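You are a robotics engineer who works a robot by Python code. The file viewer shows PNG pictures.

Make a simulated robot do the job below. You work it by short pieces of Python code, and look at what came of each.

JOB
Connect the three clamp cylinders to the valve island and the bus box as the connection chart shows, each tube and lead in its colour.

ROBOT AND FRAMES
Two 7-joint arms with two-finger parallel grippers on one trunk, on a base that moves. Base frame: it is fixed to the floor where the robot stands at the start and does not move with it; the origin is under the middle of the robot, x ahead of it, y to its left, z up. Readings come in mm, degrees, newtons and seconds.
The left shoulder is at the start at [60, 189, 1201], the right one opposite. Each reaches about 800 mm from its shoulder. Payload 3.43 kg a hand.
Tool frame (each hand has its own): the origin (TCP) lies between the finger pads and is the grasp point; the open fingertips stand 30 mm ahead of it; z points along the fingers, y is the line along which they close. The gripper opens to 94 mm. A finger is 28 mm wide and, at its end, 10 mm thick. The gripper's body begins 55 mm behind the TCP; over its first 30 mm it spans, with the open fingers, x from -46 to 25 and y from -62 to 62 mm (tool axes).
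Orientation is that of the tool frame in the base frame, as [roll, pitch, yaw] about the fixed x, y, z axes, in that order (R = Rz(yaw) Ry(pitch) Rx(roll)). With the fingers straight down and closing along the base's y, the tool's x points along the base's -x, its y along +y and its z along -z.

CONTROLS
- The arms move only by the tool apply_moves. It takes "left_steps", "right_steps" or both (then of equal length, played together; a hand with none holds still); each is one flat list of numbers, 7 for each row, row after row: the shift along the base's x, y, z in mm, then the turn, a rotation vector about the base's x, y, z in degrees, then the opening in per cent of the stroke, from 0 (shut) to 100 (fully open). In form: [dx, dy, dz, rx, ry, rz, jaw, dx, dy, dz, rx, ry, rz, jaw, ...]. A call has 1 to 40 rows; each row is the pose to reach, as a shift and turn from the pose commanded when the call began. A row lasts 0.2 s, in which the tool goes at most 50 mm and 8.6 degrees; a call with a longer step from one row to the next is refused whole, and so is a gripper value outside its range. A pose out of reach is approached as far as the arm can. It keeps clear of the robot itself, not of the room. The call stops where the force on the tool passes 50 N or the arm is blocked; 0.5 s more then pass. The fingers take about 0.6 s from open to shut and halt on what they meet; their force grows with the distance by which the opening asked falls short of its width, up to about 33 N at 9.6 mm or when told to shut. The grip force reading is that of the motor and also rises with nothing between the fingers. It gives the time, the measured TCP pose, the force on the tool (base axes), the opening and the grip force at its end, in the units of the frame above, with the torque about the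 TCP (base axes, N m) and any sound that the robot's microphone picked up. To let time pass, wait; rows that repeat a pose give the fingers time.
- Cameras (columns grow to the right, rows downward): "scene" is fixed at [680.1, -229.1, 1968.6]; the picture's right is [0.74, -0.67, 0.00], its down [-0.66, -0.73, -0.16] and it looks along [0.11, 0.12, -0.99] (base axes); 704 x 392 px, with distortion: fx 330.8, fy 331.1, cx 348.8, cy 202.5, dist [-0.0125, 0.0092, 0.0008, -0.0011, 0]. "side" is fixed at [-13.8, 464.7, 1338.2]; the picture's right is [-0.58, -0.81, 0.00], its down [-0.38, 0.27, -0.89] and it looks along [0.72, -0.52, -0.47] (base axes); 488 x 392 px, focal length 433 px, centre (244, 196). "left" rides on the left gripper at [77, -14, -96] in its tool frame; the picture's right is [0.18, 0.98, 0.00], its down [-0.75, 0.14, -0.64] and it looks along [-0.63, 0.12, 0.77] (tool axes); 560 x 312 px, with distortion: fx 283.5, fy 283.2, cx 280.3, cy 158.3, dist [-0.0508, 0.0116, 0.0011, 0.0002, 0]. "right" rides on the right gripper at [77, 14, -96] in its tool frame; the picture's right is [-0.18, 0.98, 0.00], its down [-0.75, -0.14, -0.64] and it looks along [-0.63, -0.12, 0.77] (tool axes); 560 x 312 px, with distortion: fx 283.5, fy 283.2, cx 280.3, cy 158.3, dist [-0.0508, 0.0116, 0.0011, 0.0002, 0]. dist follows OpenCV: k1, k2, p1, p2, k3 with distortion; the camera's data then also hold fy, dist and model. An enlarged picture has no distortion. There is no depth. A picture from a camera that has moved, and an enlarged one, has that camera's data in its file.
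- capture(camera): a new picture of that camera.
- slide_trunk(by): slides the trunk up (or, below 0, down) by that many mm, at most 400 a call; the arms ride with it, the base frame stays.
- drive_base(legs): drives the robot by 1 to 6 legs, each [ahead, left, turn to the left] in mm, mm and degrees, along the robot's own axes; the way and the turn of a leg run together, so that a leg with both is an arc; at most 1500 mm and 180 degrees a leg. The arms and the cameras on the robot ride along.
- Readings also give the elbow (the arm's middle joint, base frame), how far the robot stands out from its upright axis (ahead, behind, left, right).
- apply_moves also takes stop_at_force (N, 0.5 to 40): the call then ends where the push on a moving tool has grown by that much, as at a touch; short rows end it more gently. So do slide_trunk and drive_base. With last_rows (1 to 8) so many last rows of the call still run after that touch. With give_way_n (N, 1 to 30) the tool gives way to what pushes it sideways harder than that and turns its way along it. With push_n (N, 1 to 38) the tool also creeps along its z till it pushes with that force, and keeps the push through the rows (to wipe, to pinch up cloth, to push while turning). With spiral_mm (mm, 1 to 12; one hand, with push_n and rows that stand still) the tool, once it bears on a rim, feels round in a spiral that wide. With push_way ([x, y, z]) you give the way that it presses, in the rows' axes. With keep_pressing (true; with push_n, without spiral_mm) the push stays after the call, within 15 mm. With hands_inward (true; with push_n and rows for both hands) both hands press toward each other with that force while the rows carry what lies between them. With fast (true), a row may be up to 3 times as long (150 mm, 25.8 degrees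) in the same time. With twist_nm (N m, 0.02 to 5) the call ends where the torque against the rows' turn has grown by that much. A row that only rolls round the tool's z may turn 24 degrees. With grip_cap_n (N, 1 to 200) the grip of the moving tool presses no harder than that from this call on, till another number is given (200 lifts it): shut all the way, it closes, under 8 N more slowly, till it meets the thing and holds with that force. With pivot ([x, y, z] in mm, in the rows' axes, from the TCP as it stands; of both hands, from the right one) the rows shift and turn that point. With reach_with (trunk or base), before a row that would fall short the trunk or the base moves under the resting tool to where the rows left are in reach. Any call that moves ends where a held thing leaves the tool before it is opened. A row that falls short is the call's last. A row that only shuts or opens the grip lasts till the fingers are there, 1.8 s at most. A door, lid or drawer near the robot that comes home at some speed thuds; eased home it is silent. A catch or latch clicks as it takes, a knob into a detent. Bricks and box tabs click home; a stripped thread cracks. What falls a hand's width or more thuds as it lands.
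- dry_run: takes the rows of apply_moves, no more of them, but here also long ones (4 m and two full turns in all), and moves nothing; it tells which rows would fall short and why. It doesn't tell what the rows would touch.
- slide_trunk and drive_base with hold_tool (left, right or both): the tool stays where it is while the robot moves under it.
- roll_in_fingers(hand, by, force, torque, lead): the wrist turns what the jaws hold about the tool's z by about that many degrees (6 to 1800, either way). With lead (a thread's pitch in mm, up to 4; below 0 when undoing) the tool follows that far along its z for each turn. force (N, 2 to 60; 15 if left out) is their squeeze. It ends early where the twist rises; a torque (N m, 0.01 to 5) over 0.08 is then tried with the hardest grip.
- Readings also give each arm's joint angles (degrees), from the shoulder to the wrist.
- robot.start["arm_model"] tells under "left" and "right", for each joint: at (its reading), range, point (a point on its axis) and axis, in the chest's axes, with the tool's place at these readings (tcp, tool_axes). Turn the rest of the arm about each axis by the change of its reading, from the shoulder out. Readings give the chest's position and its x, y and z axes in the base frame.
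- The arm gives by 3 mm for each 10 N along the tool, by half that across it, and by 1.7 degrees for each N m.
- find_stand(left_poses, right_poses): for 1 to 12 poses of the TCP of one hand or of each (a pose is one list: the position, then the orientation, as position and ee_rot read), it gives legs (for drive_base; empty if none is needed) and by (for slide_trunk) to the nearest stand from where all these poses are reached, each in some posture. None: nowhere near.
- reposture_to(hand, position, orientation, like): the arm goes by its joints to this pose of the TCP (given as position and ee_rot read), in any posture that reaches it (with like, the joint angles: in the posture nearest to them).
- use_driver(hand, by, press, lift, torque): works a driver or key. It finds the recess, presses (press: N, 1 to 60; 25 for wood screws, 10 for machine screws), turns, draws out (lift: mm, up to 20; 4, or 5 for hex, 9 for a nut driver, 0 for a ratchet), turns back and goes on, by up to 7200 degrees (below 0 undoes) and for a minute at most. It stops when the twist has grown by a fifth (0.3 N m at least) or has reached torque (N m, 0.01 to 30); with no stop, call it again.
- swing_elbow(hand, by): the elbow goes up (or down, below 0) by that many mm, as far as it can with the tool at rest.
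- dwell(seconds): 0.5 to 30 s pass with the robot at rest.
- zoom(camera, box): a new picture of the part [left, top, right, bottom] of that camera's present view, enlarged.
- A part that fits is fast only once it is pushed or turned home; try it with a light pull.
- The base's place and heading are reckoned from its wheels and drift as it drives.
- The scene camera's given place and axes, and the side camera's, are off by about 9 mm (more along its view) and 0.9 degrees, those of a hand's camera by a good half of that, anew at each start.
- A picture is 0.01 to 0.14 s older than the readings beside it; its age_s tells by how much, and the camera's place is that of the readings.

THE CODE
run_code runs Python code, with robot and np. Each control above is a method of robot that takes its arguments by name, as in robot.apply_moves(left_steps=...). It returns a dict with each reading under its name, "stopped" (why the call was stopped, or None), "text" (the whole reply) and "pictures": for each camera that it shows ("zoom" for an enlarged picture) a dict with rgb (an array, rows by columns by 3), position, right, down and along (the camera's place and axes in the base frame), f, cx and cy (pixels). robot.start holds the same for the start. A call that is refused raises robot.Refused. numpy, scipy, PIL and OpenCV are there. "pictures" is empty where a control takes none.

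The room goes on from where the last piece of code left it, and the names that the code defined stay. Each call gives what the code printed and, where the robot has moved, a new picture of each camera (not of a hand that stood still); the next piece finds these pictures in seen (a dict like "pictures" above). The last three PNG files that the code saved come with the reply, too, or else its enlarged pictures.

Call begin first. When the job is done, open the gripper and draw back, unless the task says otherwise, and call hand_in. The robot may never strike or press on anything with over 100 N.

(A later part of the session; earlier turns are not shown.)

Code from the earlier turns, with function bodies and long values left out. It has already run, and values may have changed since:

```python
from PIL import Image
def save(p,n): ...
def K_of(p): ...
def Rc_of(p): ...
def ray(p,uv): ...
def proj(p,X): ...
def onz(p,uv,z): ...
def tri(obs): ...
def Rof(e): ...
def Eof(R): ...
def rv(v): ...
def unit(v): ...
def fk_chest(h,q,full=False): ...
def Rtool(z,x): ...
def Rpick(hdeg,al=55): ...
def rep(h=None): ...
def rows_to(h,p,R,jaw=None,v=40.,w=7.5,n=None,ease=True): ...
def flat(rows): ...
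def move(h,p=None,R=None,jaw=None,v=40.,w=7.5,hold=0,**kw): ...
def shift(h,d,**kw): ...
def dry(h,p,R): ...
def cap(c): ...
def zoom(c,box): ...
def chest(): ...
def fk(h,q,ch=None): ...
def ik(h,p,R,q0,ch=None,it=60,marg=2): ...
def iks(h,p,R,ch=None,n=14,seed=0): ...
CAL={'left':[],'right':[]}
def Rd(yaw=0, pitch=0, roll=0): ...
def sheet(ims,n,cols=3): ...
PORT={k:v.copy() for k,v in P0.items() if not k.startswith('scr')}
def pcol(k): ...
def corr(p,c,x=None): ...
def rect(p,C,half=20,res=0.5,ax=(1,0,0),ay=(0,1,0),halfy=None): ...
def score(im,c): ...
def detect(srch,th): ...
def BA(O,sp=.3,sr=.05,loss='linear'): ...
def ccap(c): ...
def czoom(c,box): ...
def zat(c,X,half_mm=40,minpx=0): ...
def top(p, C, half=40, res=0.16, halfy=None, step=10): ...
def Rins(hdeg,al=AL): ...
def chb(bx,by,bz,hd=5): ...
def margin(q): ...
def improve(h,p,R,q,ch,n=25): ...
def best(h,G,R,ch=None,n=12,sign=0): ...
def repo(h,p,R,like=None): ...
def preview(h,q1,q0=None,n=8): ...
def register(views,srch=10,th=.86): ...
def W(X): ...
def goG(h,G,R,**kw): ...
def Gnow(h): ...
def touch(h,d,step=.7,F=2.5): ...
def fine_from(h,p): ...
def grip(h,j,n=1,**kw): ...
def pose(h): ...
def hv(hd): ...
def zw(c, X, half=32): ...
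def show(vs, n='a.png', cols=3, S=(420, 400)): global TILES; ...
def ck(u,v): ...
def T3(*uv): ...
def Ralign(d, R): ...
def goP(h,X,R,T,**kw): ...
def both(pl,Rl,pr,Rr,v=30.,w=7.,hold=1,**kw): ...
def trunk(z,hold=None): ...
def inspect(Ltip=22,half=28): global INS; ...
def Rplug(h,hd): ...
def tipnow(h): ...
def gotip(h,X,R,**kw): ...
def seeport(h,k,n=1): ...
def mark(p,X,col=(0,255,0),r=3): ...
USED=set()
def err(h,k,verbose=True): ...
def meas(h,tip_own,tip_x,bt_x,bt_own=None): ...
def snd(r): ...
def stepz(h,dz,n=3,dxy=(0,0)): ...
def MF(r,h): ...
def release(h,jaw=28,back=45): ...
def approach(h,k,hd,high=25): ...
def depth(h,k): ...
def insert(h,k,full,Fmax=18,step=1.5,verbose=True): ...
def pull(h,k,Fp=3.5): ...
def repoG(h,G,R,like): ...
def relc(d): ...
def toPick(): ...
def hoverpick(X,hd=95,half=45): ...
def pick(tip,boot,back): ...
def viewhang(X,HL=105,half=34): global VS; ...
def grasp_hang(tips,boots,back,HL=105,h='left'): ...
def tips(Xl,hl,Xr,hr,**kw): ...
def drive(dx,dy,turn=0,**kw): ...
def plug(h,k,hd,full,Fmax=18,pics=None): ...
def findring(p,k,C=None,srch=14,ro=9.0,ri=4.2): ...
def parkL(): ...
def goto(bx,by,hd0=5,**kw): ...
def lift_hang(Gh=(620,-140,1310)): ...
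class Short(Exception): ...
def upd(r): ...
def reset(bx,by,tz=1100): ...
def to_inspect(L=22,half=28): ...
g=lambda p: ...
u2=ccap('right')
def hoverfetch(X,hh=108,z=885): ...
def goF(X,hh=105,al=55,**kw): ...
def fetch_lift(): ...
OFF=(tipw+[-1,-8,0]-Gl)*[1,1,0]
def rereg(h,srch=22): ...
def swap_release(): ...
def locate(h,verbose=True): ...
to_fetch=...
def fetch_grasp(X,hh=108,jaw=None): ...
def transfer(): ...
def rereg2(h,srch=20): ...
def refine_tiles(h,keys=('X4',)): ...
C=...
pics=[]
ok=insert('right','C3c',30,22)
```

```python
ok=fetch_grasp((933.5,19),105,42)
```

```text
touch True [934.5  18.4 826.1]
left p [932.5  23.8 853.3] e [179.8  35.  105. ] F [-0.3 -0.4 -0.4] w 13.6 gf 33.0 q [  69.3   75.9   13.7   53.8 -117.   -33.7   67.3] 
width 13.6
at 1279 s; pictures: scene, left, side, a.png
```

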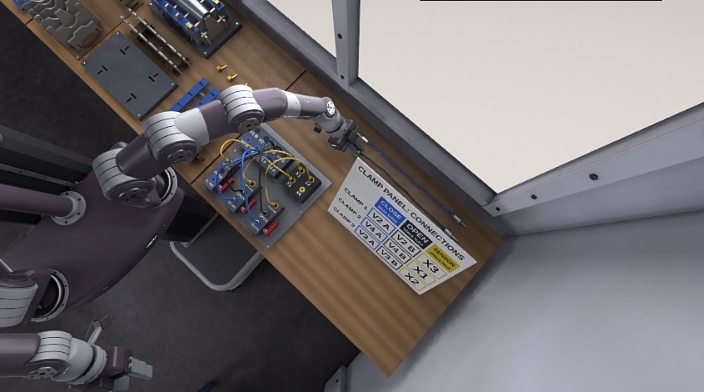

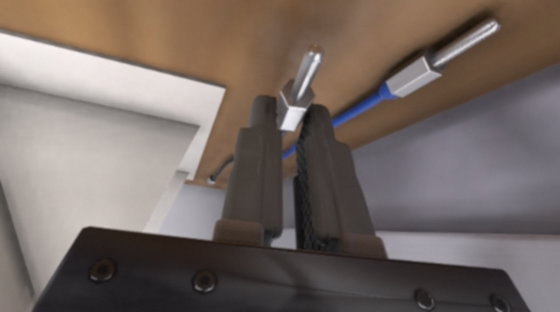

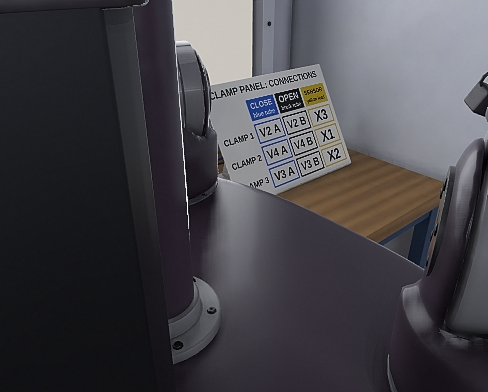

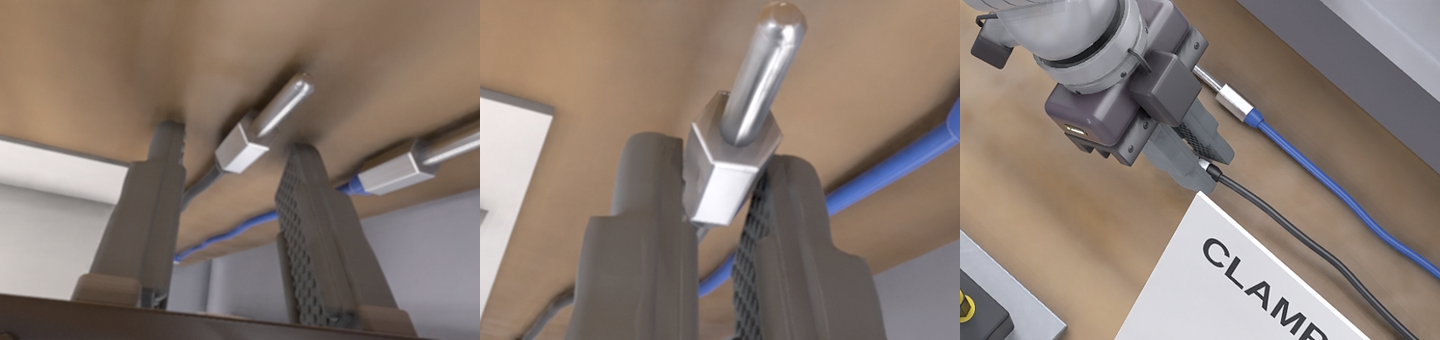

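```python
goF([925,200,880],103,v=12,stop_at_force=4);goF([915,310,1000],105,v=12,stop_at_force=4)
trunk(1400);goF([900,230,1310],102,v=12);goF([860,150,1315],100,v=10);upd(robot.dwell(seconds=3))
OFF0=OFF.copy();OFF=OFF0+[0,5,0]
transfer()
```

```text
base [106.6, 303.7, -85.2] None
base [110.0, 123.3, -85.0] None
base [114.3, 118.9, -39.8] None
base [119.9, -46.8, -39.5] None
base [118.2, -47.9, 4.7] None
base [173.6, -39.5, 4.6] None
DR [-4.  -5.6  0. ]
left p [ 634.1  -11.6 1358.8] e [179.6  35.2  99.7] F [ 0.3  0.1 -1. ] w 13.6 gf 32.8 q [ -11.4   26.6   -6.3  107.3 -134.8  -50.7   77.6] 
right p [ 527.8 -130.7  979.8] e [ 179.7   29.7 -175.1] F [ 0.  -0.1  0.1] w 46.8 gf 0.1 q [-21.1  33.3  77.   83.4  14.7 -42.9   7.4]
at 1368 s; pictures: scene, right, left, side, a.png
```

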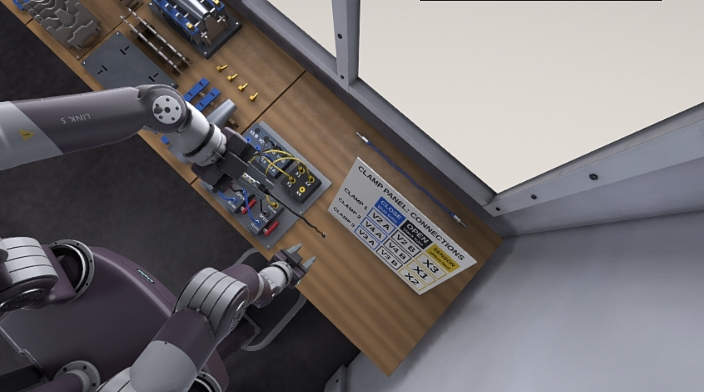

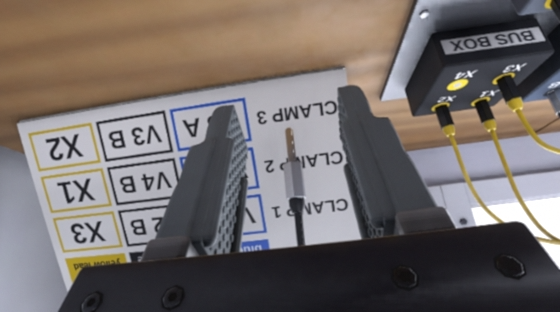

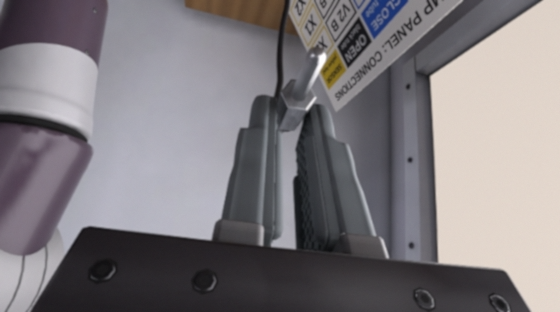

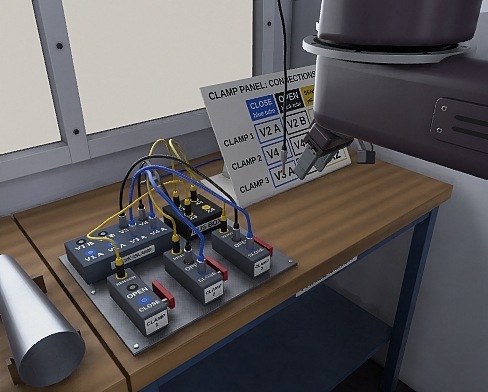

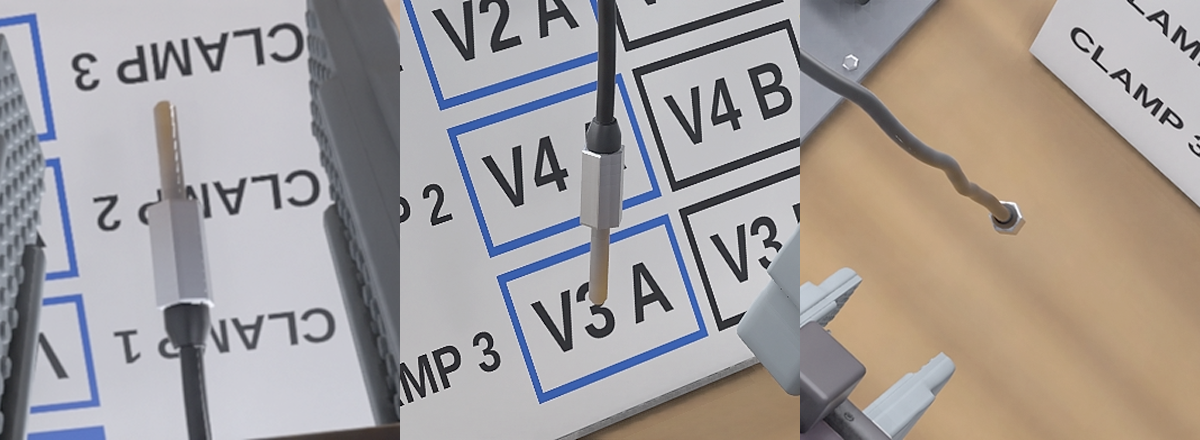

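```python
refine_tiles('right')
if grasp_hang([(164,102),(598,305)],[(190,344),(605,120),(1002,213)],40.5,HL=185,h='right'): swap_release()
```

```text
X4 [-4.9 -6.   0. ] 0.94
DR [ -8.8 -11.6   0. ]
[ 649.1 -130.   924.4] [0.1, 0.1] [ 652.9 -131.4  987.9] [1.7, 1.5, 0.7] len 63.6 d [ -6.    2.3 -99.8]
miss [-1.   1.1  0.8]
right p [ 637.  -131.6  992.8] e [ 178.2   26.7 -175.9] F [ 0.1 -0.9 -0.2] w 12.1 gf 33.0 q [-10.7  38.5  63.3  73.5   8.3 -22.2   2.3] 
left p [ 712.1  -54.7 1113.6] e [-179.7   34.8  100.4] F [ 0.6 -0.5 -0.2] w 13.6 gf 32.8 q [ -15.5   63.6    2.5   80.4 -118.2  -37.3   59.1] 
right p [ 590.3 -140.6 1338.2] e [-179.5   29.9  160.2] F [ 0.3  0.2 -1. ] w 12.1 gf 33.2 q [-21.8   9.4  -7.7 137.3 130.2 -28.6 -91.7] 
base [180.9, -103.6, 4.8] None
at 1396 s; pictures: scene, right, left, side, a.png
```

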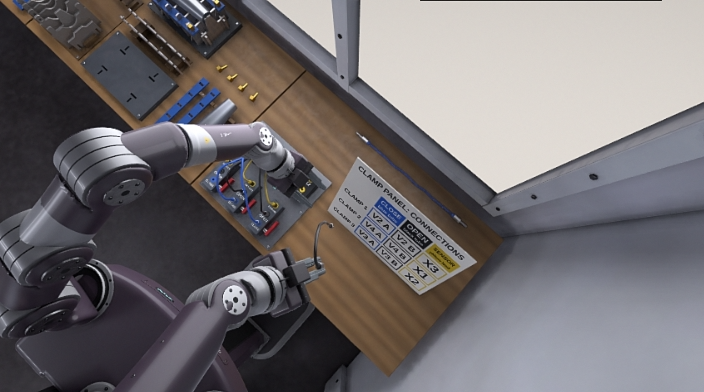

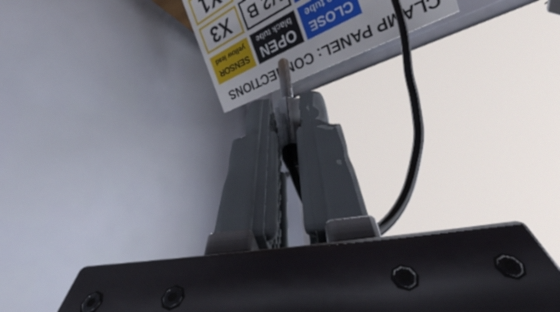

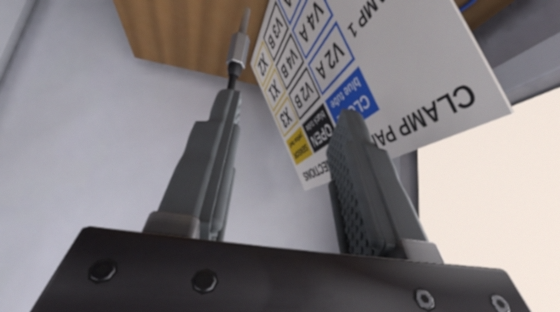

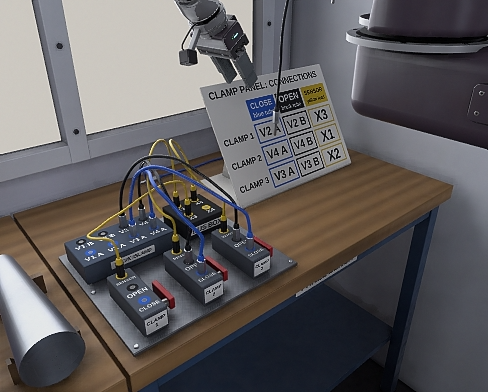

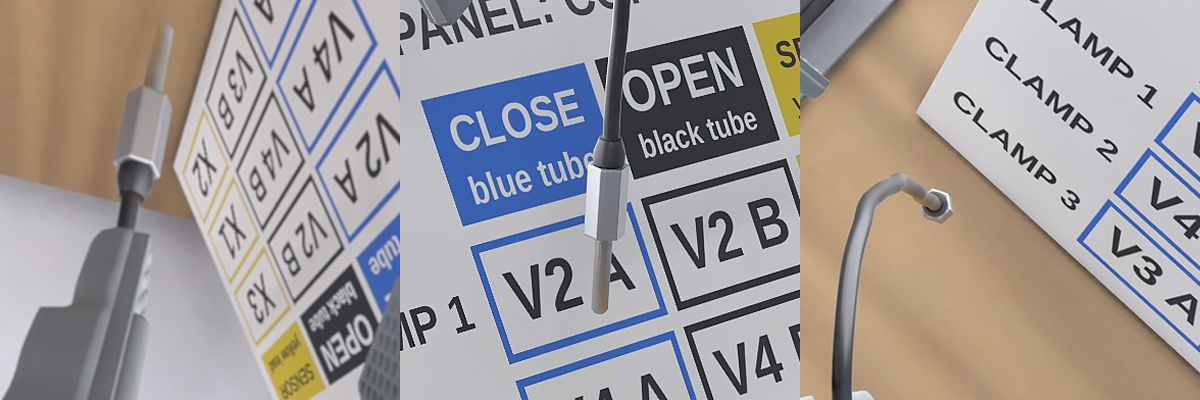

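```python
if grasp_hang([(167,27),(599,313)],[(132,197),(610,138),(932,203)],40.5): to_inspect(46,42)
```

```text
[ 688.6 -133.2 1000.4] [0.3, 0.3] [ 686.1 -133.7 1066.7] [0.9, 0.2, 0.8] len 66.4 d [  3.8   0.7 -99.9]
miss [ 0.3 -0.3  0.1]
left p [ 682.1 -120.  1066.7] e [177.4  30.5 104. ] F [ 0.5 -0.6 -0.6] w 12.6 gf 33.5 q [-20.1  60.4  11.3  85.8 -98.8 -25.2  43.5] 
left p [ 658.3  -74.1 1169.7] e [179.7  29.7 100.1] F [-0.1 -0.8 -0.1] w 12.6 gf 32.8 q [ -14.3   53.1  -10.9  109.5 -119.3  -32.4   55.6] 
right p [ 551.8 -206.2 1168.5] e [179.8  30.1 179.9] F [ 1.3 -0.2 -0.8] w 12.0 gf 33.1 q [-17.3 -11.6  64.3 115.8  33.9 -19.9 -12.5]
at 1406 s; pictures: scene, right, left, side, a.png
```

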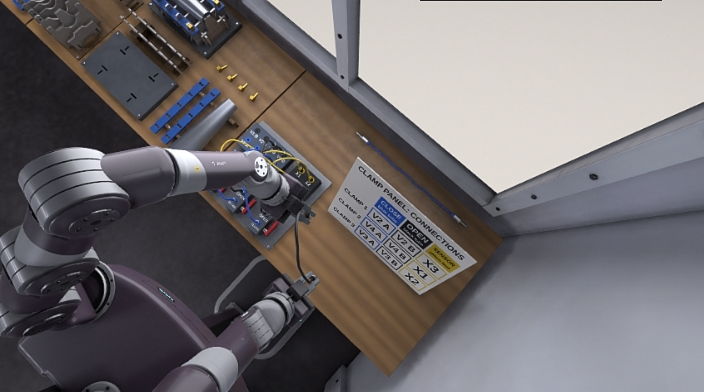

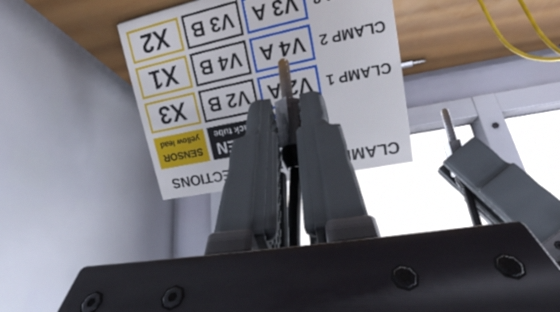

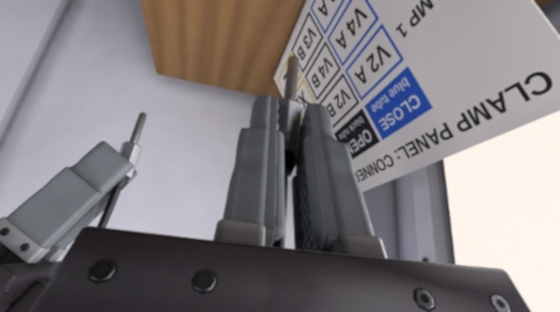

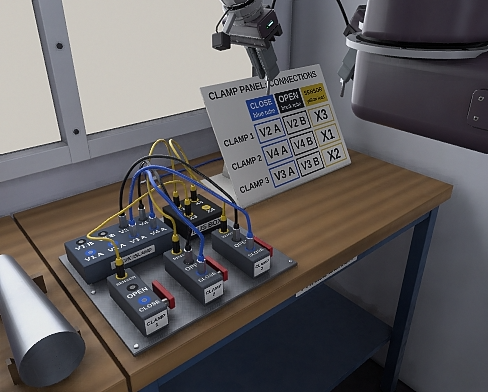

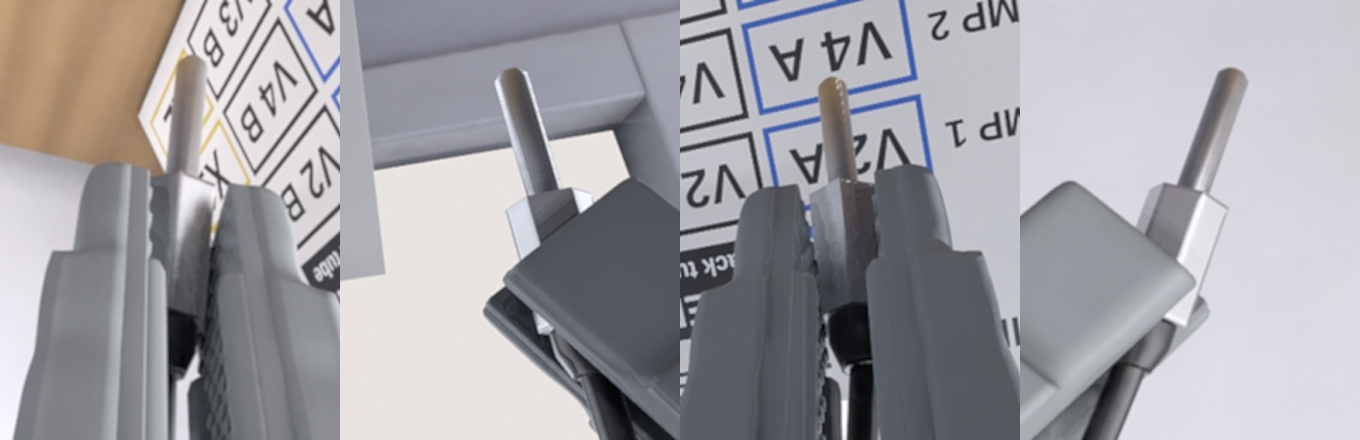

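```python
meas('left',(192,55),(509,69),(597,376));meas('right',(832,77),(1235,69),(1125,368))
Xc=np.array([720,440,880.]);vs=[]
for p in [corr(CAL['left'][4],'left'),corr(CAL['left'][3],'left'),corr(u2,'right',np.zeros(6))]:
    q=dict(p)
    for z,col in((860,(255,0,0)),(890,(0,255,0)),(920,(0,0,255))): q=mark(q,[[x,440+(740-x)*-.088,z] for x in(600,650,700,750)],col,2)
    vs.append((q,Xc))
zc=zat('scene',[640,440,880],150);Image.fromarray(top(zc,[640,440,880],90,res=.4,halfy=170,step=20)).save('b.png')
show(vs[:2],S=(600,500))
```

```text
left tip [22.8 -0.5 63.5] gap 1.3 tip on y=0 [21.7  0.  63.1] boot on y=0 [-13.3   0.    7.4] len 65.8 angle from z 32.2
right tip [16.1  0.2 69.3] gap 0.8 tip on y=0 [15.4  0.  69. ] boot on y=0 [-14.5   0.   10.4] len 65.8 angle from z 27.0
at 1406 s; pictures: b.png, a.png
```

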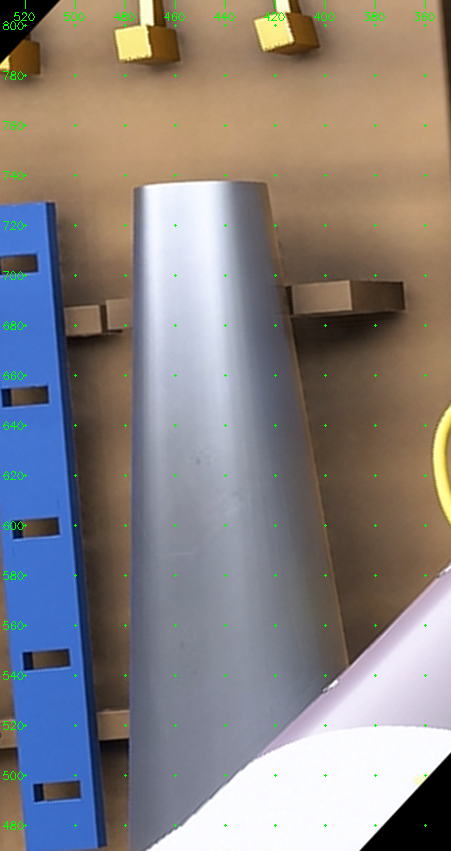

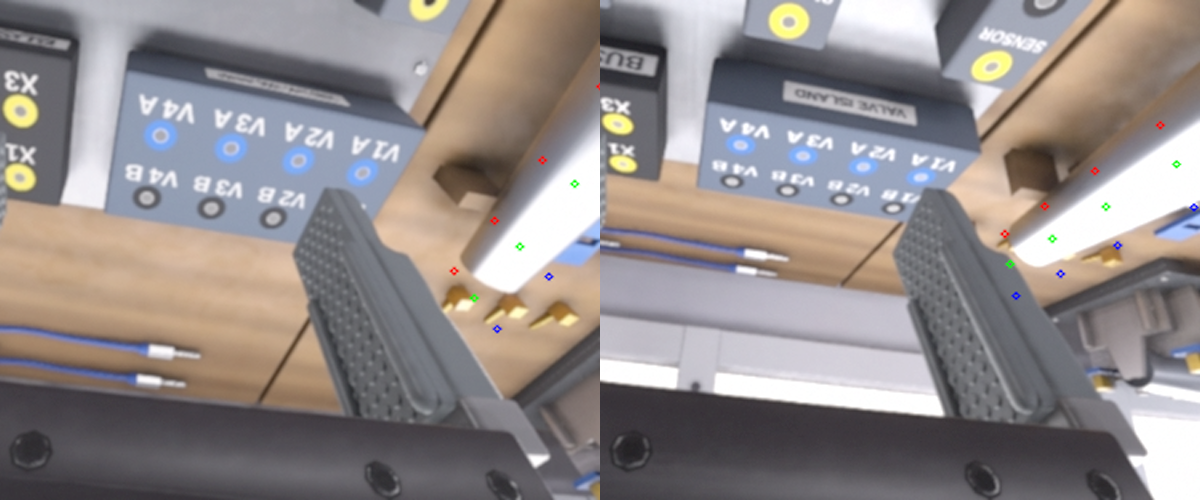

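```python
goto(150,170)
tips([725,320,1120],100,[520,270,1120],185)
trunk(1290,'both')
tips([725,320,1000],100,[485,255,1040],185,v=20,stop_at_force=5)
tips([725,305,900],100,[480,250,1000],185,v=15,stop_at_force=5);rep();rereg2('left')
C=W(PORT['V2B'])
e=approach('left','V2B',100,high=20)
show([(zw('left',C,40),C),(zw('scene',[640,220,950],170),[640,220,950])],S=(500,400))
```

```text
base [147.9, 170.6, 5.2] None
left p [722.7 319.5 966.3] e [-179.8   32.1   99.8] F [ 0.3 -0.3 -0.1] w 11.9 gf 32.8 q [   1.7   84.2  -13.2   70.1 -134.   -47.5   58.2] 
right p [ 462.4  248.4 1070.2] e [-179.9   27.3 -175. ] F [ 0.1  0.3 -0.7] w 12.0 gf 33.5 q [-55.6  17.1  38.  112.5  80.7 -22.7 -27.1] 
V2A [3.5 3.6 0. ] 0.95
DR [-5.3 -7.9  0. ]
  fix [-1.3  0.1 -0. ] [('V2B', 0.0, 0.94)]
at hover [ 0.4  0.4 19.8]
  e [-0.  -0.5  3.3]
at 1424 s; pictures: scene, right, left, side, a.png
```

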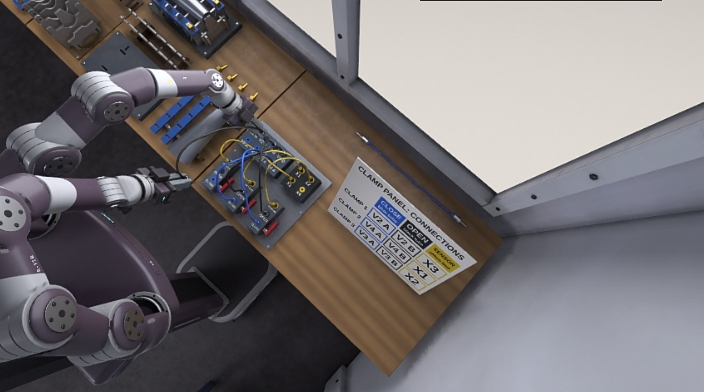

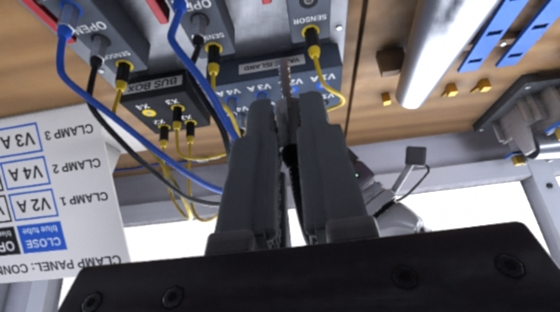

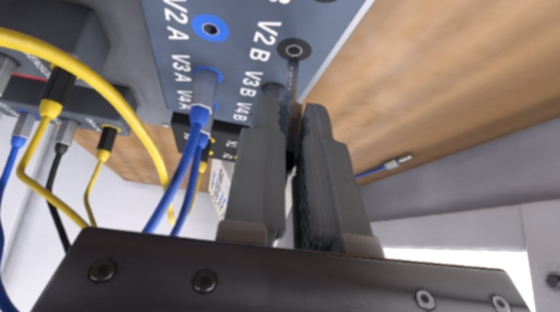

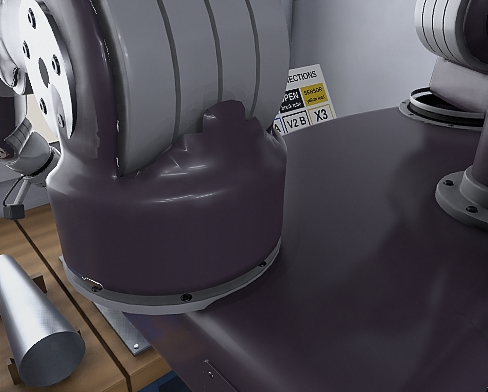

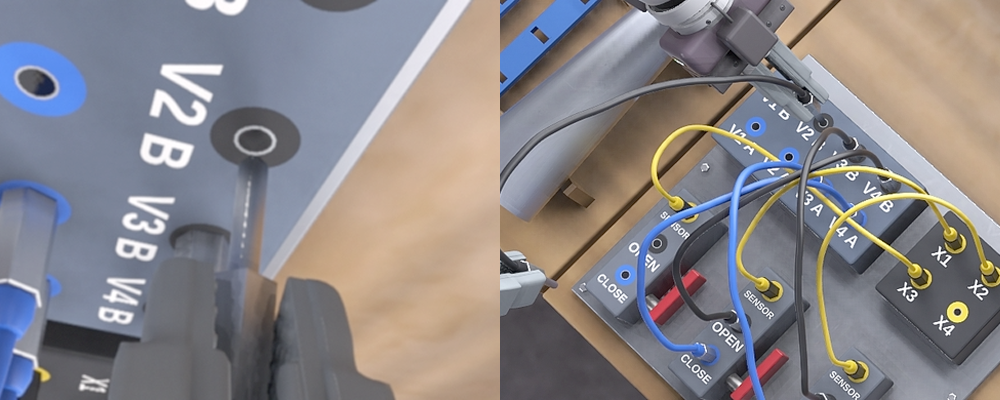

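```python
gotip('right',[500,262,965],Rplug('right',185),v=12)
e=err('left','V2B');print(e)
pics=[]
ok=insert('left','V2B',30,22);pics.append((zw('left',C,25),C))
if ok and pull('left','V2B'):
    release('left',jaw=24);USED.add('V2B')
    shift('left',hv(100)*60+[0,0,60],v=10,stop_at_force=4);shift('left',[-20,70,90],v=30)
    R=Rplug('right',185);C=W(PORT['C1o'])
    gotip('right',C+[-20,0,50],R,v=12,stop_at_force=5);rep('right')
    e=approach('right','C1o',185,high=22)
    pics.append((mark(zw('right',C+[0,0,12],30),[tipnow('right')]),C))
pics.append((zw('scene',[640,220,950],170),[640,220,950]))
show(pics,S=(450,400))
```

```text
fix [-0.3  0.2  0.4] [('V2A', 0.1, 0.95), ('V2B', 1.0, 0.82)]
[ 0.2 -0.2  3.3]
-2.0:[0 0 0] -0.5:[ 0  0 -1] 0.7:[0 0 0] 2.4:[0 0 0] 3.8:[0 0 0] 5.3:[0 1 0] 7.3:[-1  1  0] 11.1:[0 1 0] 12.1:[-1  3  2] 13.2:[-1  1  4] 16.7:[0 1 2] 18.7:[0 2 3] 20.6:[-1  2  6] 20.7:[-2  1 10] 24.3:[0 0 9] 24.2:[0 0 9] 25.9:[0 0 9] 27.8:[0 0 9] 28.6:[0 0 9]*['heard: snap'] 31.4:[-2  0  9] 31.4:[-1  0 12] 31.5:[-3  1 16] 31.4:[-2  0 18] 31.7:[-2 -1 21]
V2B snap True depth 31.7 F [-2.  -0.6 21.4]
pull [ 4.   0.4 -4.4] depth 31.6 -> 31.0 []
right p [512.6 281.7 990.9] e [-180.    26.9 -174.9] F [ 0.2 -0.9 -0.2] w 12.0 gf 32.9 q [-50.7  35.   40.3  93.2  73.7 -21.6 -24.8] 
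  fix [ 0.8 -0.9  0. ] [('C1o', 0.0, 0.94)]
at hover [ 0.8 -3.  21.4]
  e [-1.3  1.1  4. ]
  e [-1.3 -0.5  5.1]
  e [ 0.3 -0.3  4.8]
at 1462 s; pictures: scene, right, left, side, a.png
```

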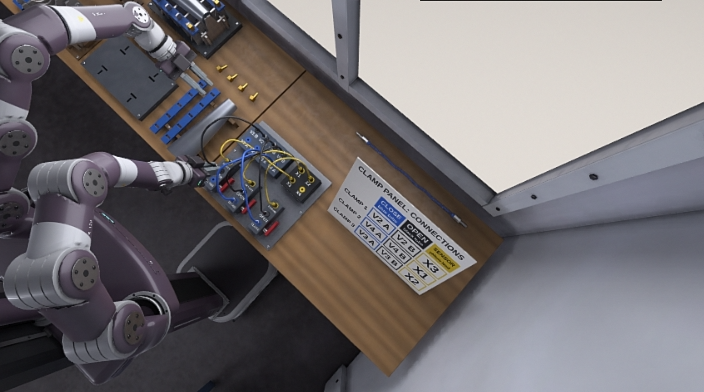

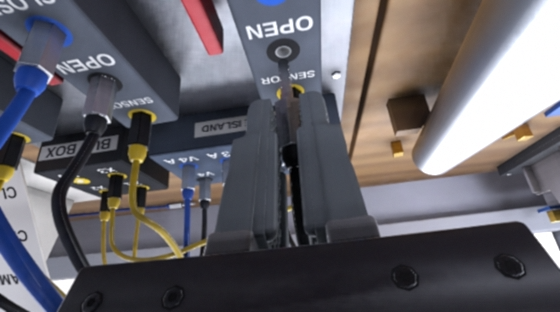

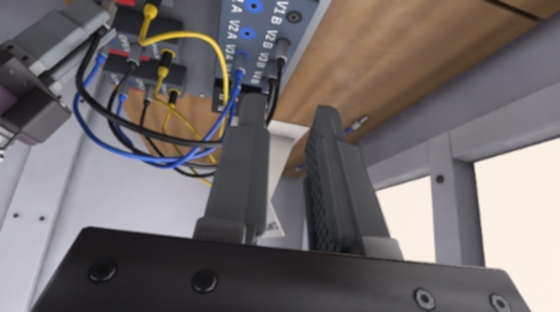

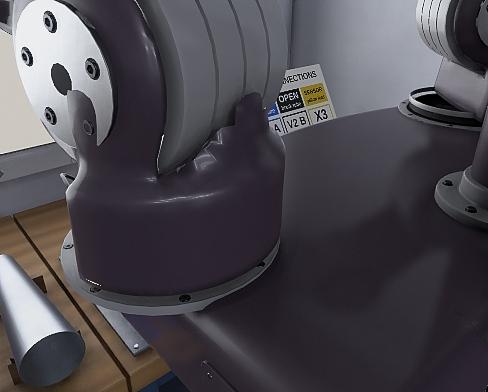

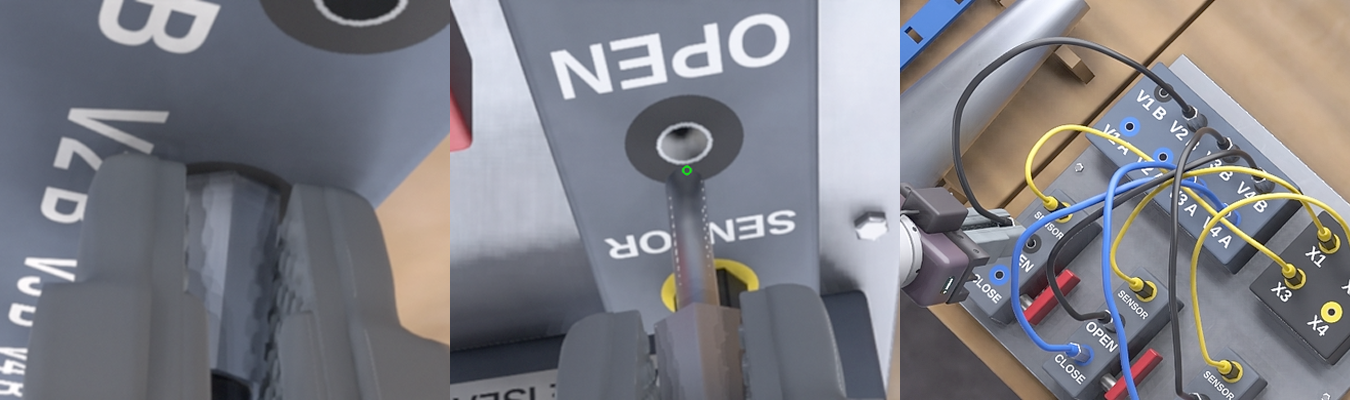

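```python
pics=[]
ok=insert('right','C1o',30,22);pics.append((zw('right',C,25),C))
if ok and pull('right','C1o'):
    release('right',jaw=26);USED.add('C1o');shift('right',hv(185)*25+[0,0,40],v=25)
    to_fetch()
    goF([935,200,950],108,v=25,jaw=42);goF([962,70,880],110,v=20,hold=2);rep('left')
    X=np.array([995,40,826.3]);b=zat('left',X,55);Image.fromarray(top(b,X,55,res=.14,halfy=50)).save('b.png')
show(pics,S=(450,400))
```

```text
-2.3:[0 0 0] -1.0:[0 0 0] 0.7:[0 0 0] 0.9:[0 1 1] 1.3:[-2  1  4] 4.9:[-4  2  3] 7.9:[-4  3  1] 9.2:[-3  1  1] 11.9:[-2  2  3] 15.0:[-3  1  3] 17.2:[-2  2  3] 18.8:[-1  1  4] 19.5:[-2 -2  8] 21.9:[-2  0 10] 23.7:[-3  0  9] 25.7:[-3  0  9] 27.4:[-3  0  9] 28.8:[-1  0  9] 30.4:[ 0 -1  9]*['heard: snap'] 29.9:[ 0 -1 12] 29.9:[ 0 -2 16] 30.7:[-1 -1 21]
C1o snap True depth 30.7 F [-0.7 -1.2 20.6]
pull [ 2.7  2.9 -3.7] depth 30.7 -> 30.8 []
base [100.1, 200.8, 5.1] None
base [97.7, 199.9, -82.6] None
base [216.9, 298.2, -84.9] None
base [216.8, 314.4, -85.2] None
left p [ 883.7  303.3 1091.7] e [-179.8   35.   108.1] F [-1.   0.2 -0.3] w 22.8 gf 0.1 q [ 103.1   36.1   14.    83.3 -136.1  -56.    61.4] 
right p [ 125.1  -75.1 1166.2] e [179.9  30.2  70. ] F [-0.1 -0.4 -0.5] w 46.8 gf 0.0 q [-24.5   7.5  -8.  141.8 126.8 -28.3 -84.9] 
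left p [961.2  74.5 907.4] e [179.9  35.  110. ] F [0.6 0.6 0.6] w 39.5 gf 0.1 q [  75.2   70.6   11.2   57.2 -122.6  -36.3   73.5]
at 1512 s; pictures: scene, right, left, side, b.png, a.png
```

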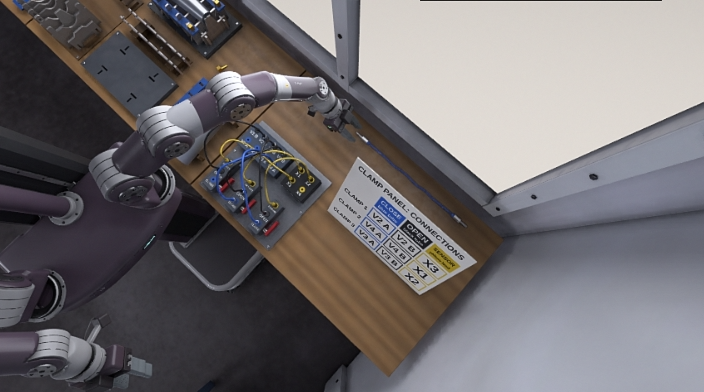

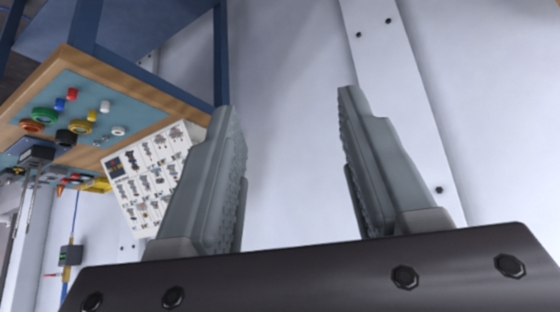

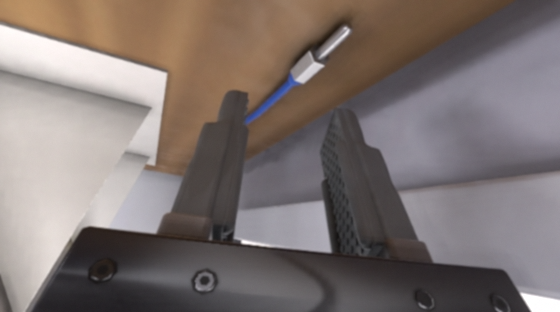

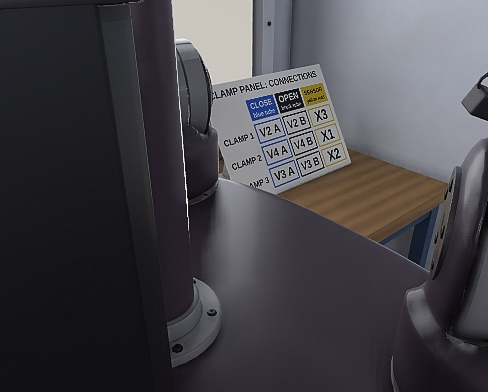

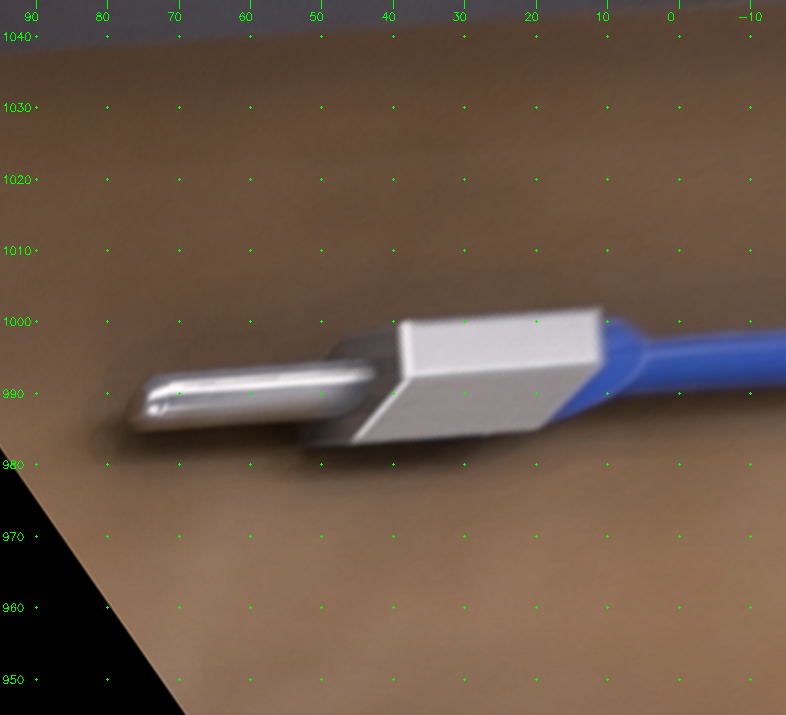

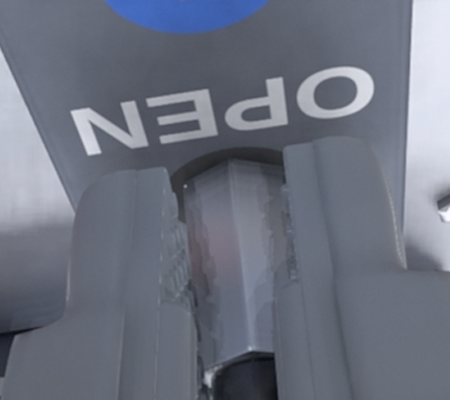

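```python
ok=fetch_grasp((972,29.5),106,77)
```

```text
touch True [972.8  31.  826.3]
left p [971.6  34.8 853.8] e [179.8  35.1 106. ] F [ 0.3 -1.1  0.2] w 13.6 gf 33.1 q [  71.7   88.9    2.8   40.7 -129.4  -40.3   81.6] 
width 13.6
at 1524 s; pictures: scene, left, side, a.png
```

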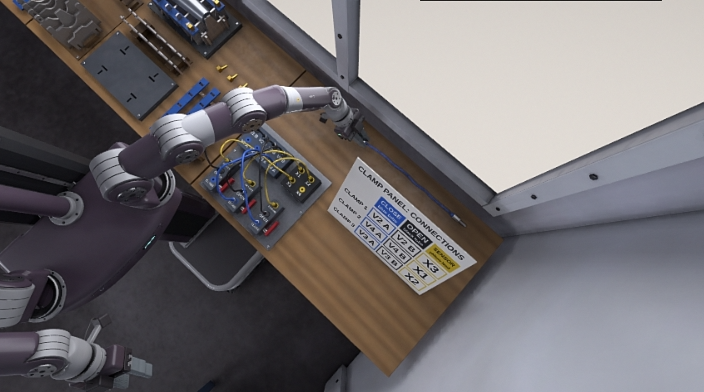

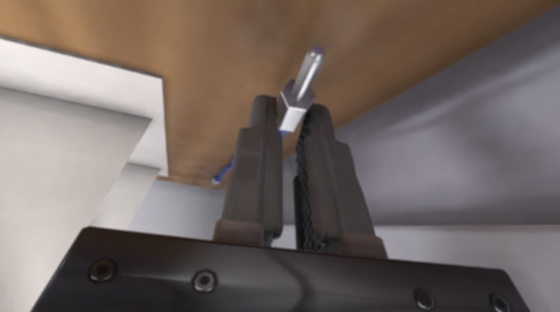

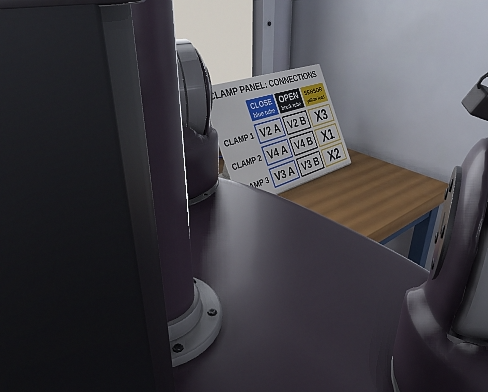

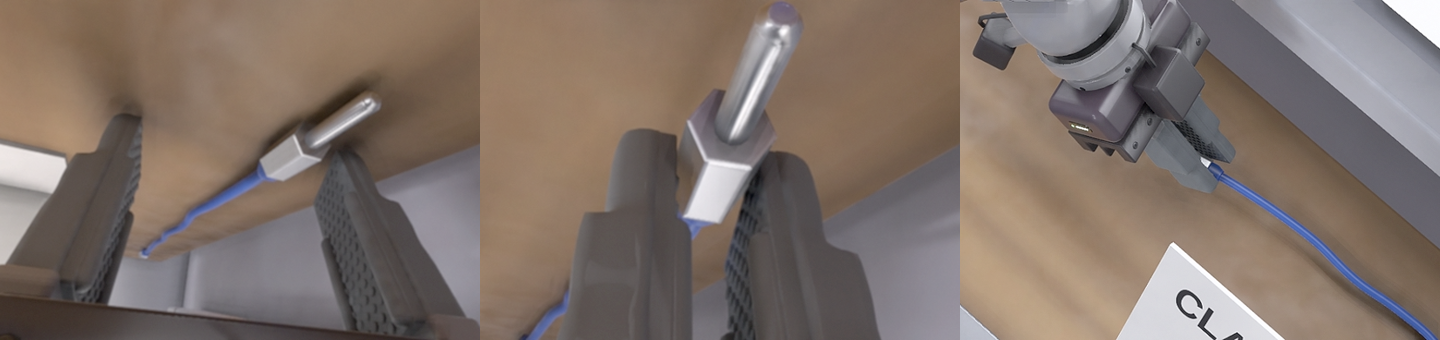

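```python
goF([935,200,880],103,v=12,stop_at_force=4);goF([915,310,1000],105,v=12,stop_at_force=4)
trunk(1400);goF([900,230,1310],102,v=12);goF([860,150,1315],100,v=10);upd(robot.dwell(seconds=3))
OFF=OFF0+[0,7,0]
transfer()
```

```text
base [95.7, 305.2, -85.1] None
base [113.1, 114.9, -84.7] None
base [117.1, 116.9, -40.5] None
base [119.0, -48.0, -40.4] None
base [119.5, -48.8, 4.7] None
base [172.7, -45.0, 4.9] None
V1A [ 0.3 -4.1  0. ] 0.91
DR [ -3.3 -10.7   0. ]
left p [ 635.3  -12.7 1357.1] e [180.   35.1 100. ] F [-0.7  0.  -0.2] w 13.6 gf 32.3 q [ -11.6   28.6   -7.7  107.7 -134.1  -50.1   76.8] 
right p [ 529.2 -129.7  982.7] e [-179.9   30.  -174.8] F [1.  0.6 0. ] w 46.8 gf 0.0 q [-20.8  35.2  76.1  82.6  14.7 -43.3   7.1]
at 1615 s; pictures: scene, right, left, side, a.png
```

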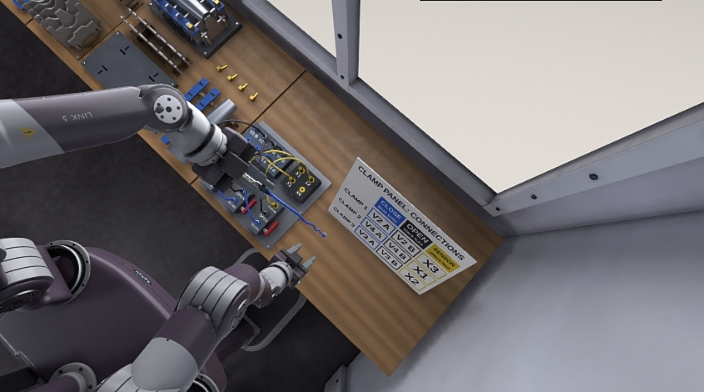

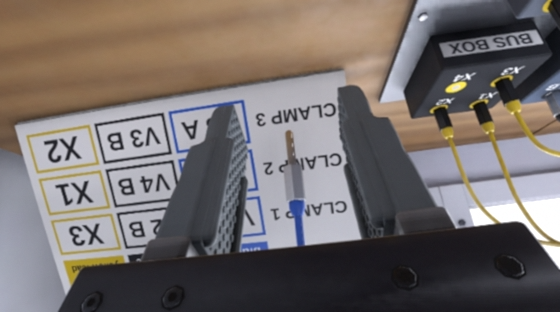

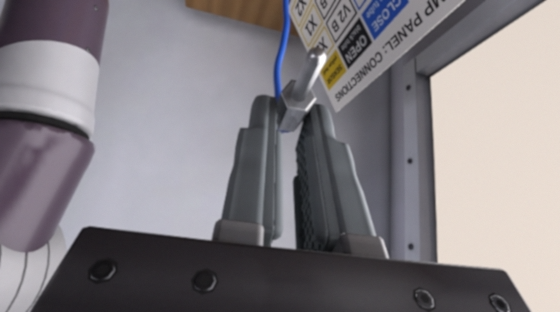

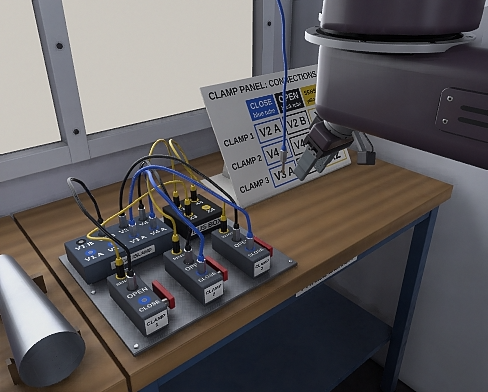

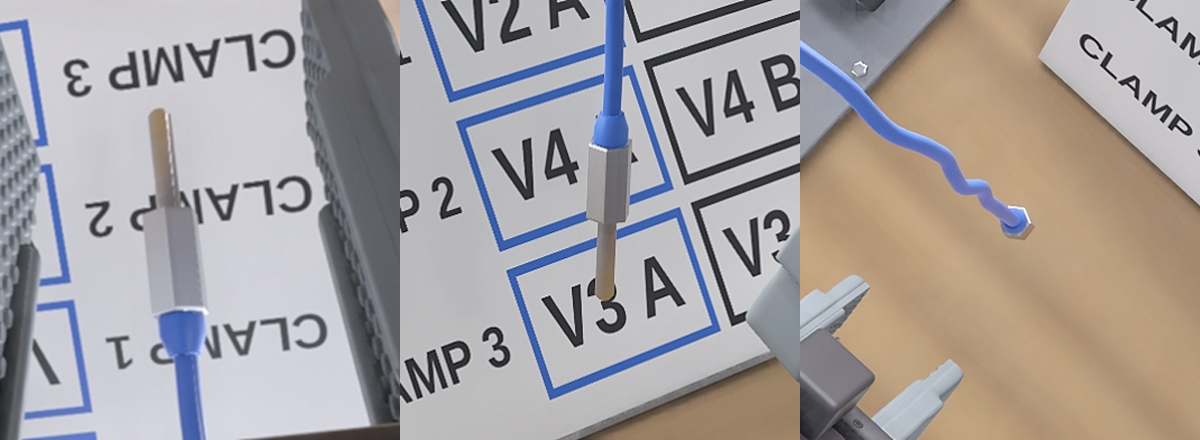

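```python
refine_tiles('right')
if grasp_hang([(158,110),(605,299)],[(186,353),(612,114),(1012,216)],40.5,HL=185,h='right'): swap_release()
```

```text
X4 [-2.3 -1.   0. ] 0.92
DR [ -5.6 -11.7   0. ]
[ 656.  -131.5  922.6] [0.2, 0.2] [ 657.6 -131.4  987.8] [0.2, 0.8, 0.7] len 65.2 d [  -2.5   -0.1 -100. ]
miss [-1.7  0.5 -0.6]
right p [ 640.7 -132.3  988.9] e [ 179.9   28.7 -174.9] F [-0.4 -0.2 -0.3] w 12.2 gf 32.7 q [-11.2  41.8  62.6  71.9  12.2 -25.1  -1.4] 
left p [ 713.4  -53.3 1110.9] e [179.7  34.9  99.6] F [-0.1  1.  -0.1] w 13.6 gf 32.9 q [ -15.4   65.8    1.1   79.8 -117.5  -37.1   57.5] 
right p [ 589.9 -143.9 1337.6] e [-179.9   29.8  160.3] F [ 0.8  0.7 -0.3] w 12.1 gf 32.7 q [-21.   10.   -6.8 137.7 127.9 -26.8 -89.6] 
base [182.6, -97.9, 5.0] None
at 1643 s; pictures: scene, right, left, side, a.png
```

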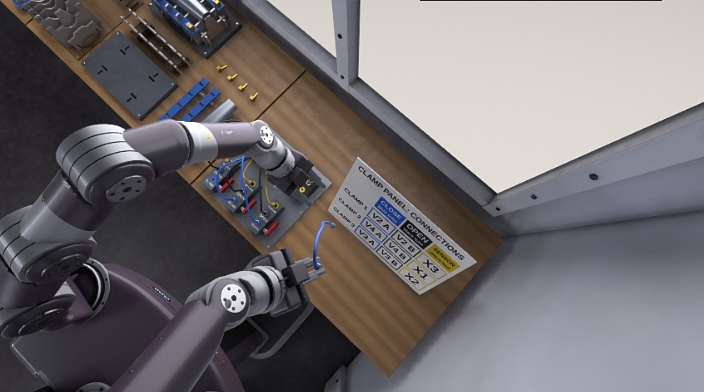

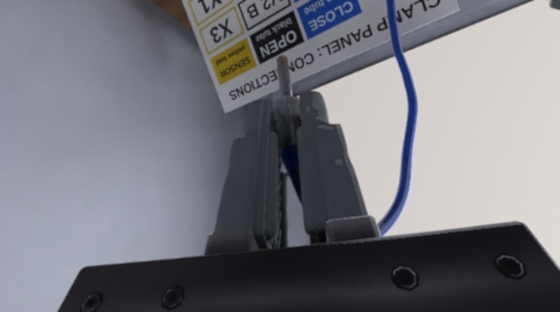

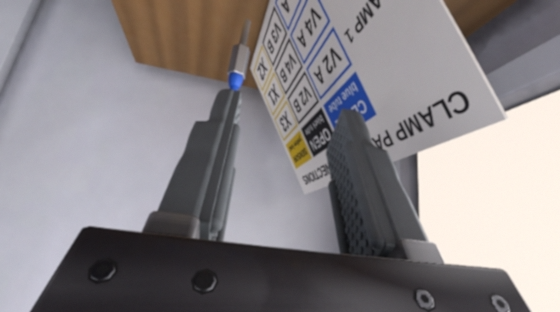

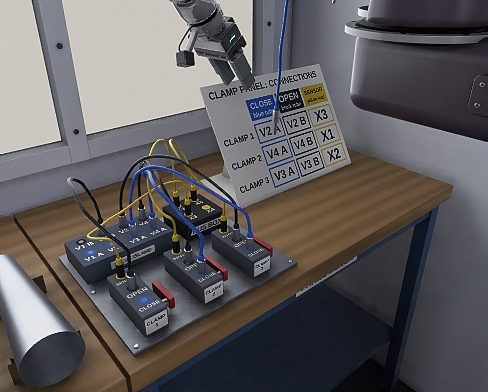

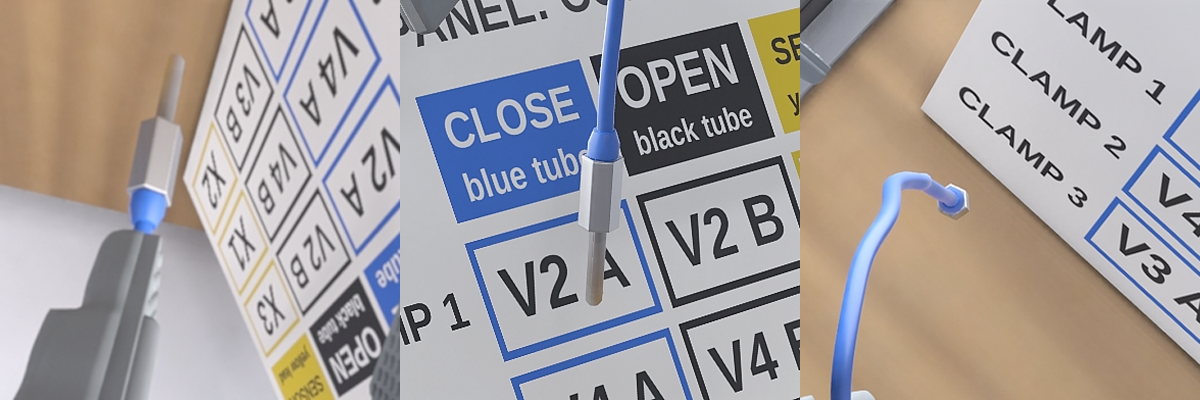

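```python
if grasp_hang([(177,56),(593,305)],[(145,227),(604,129),(948,197)],40.5): to_inspect(46,42)
a=zw('side',[650,300,950],110);b=zw('scene',[650,300,950],110);sheet([a,b],'b.png',2);AB=(a,b)
```

```text
[ 693.5 -134.6 1002.1] [0.2, 0.2] [ 692.8 -136.3 1068. ] [0.5, 0.5, 0.2] len 65.9 d [   1.     2.7 -100. ]
miss [ 1.7 -2.2  0.4]
left p [ 690.2 -124.2 1068.6] e [178.6  28.6 104.7] F [ 0.3  0.5 -0.2] w 12.0 gf 32.8 q [ -20.9   64.6    6.1   84.2 -108.2  -24.9   54.4] 
left p [ 657.5  -71.3 1167.2] e [179.9  30.   99.9] F [1.2 0.  0.1] w 11.9 gf 32.4 q [ -13.9   52.    -6.3  107.2 -117.7  -32.2   53.4] 
right p [ 549.1 -204.1 1169.8] e [-179.7   30.   179.9] F [ 0.3 -0.6  0.6] w 11.8 gf 33.5 q [-18.   -2.1  54.9 121.3  28.4 -24.9  -6. ]
at 1660 s; pictures: scene, right, left, side, a.png, b.png
```

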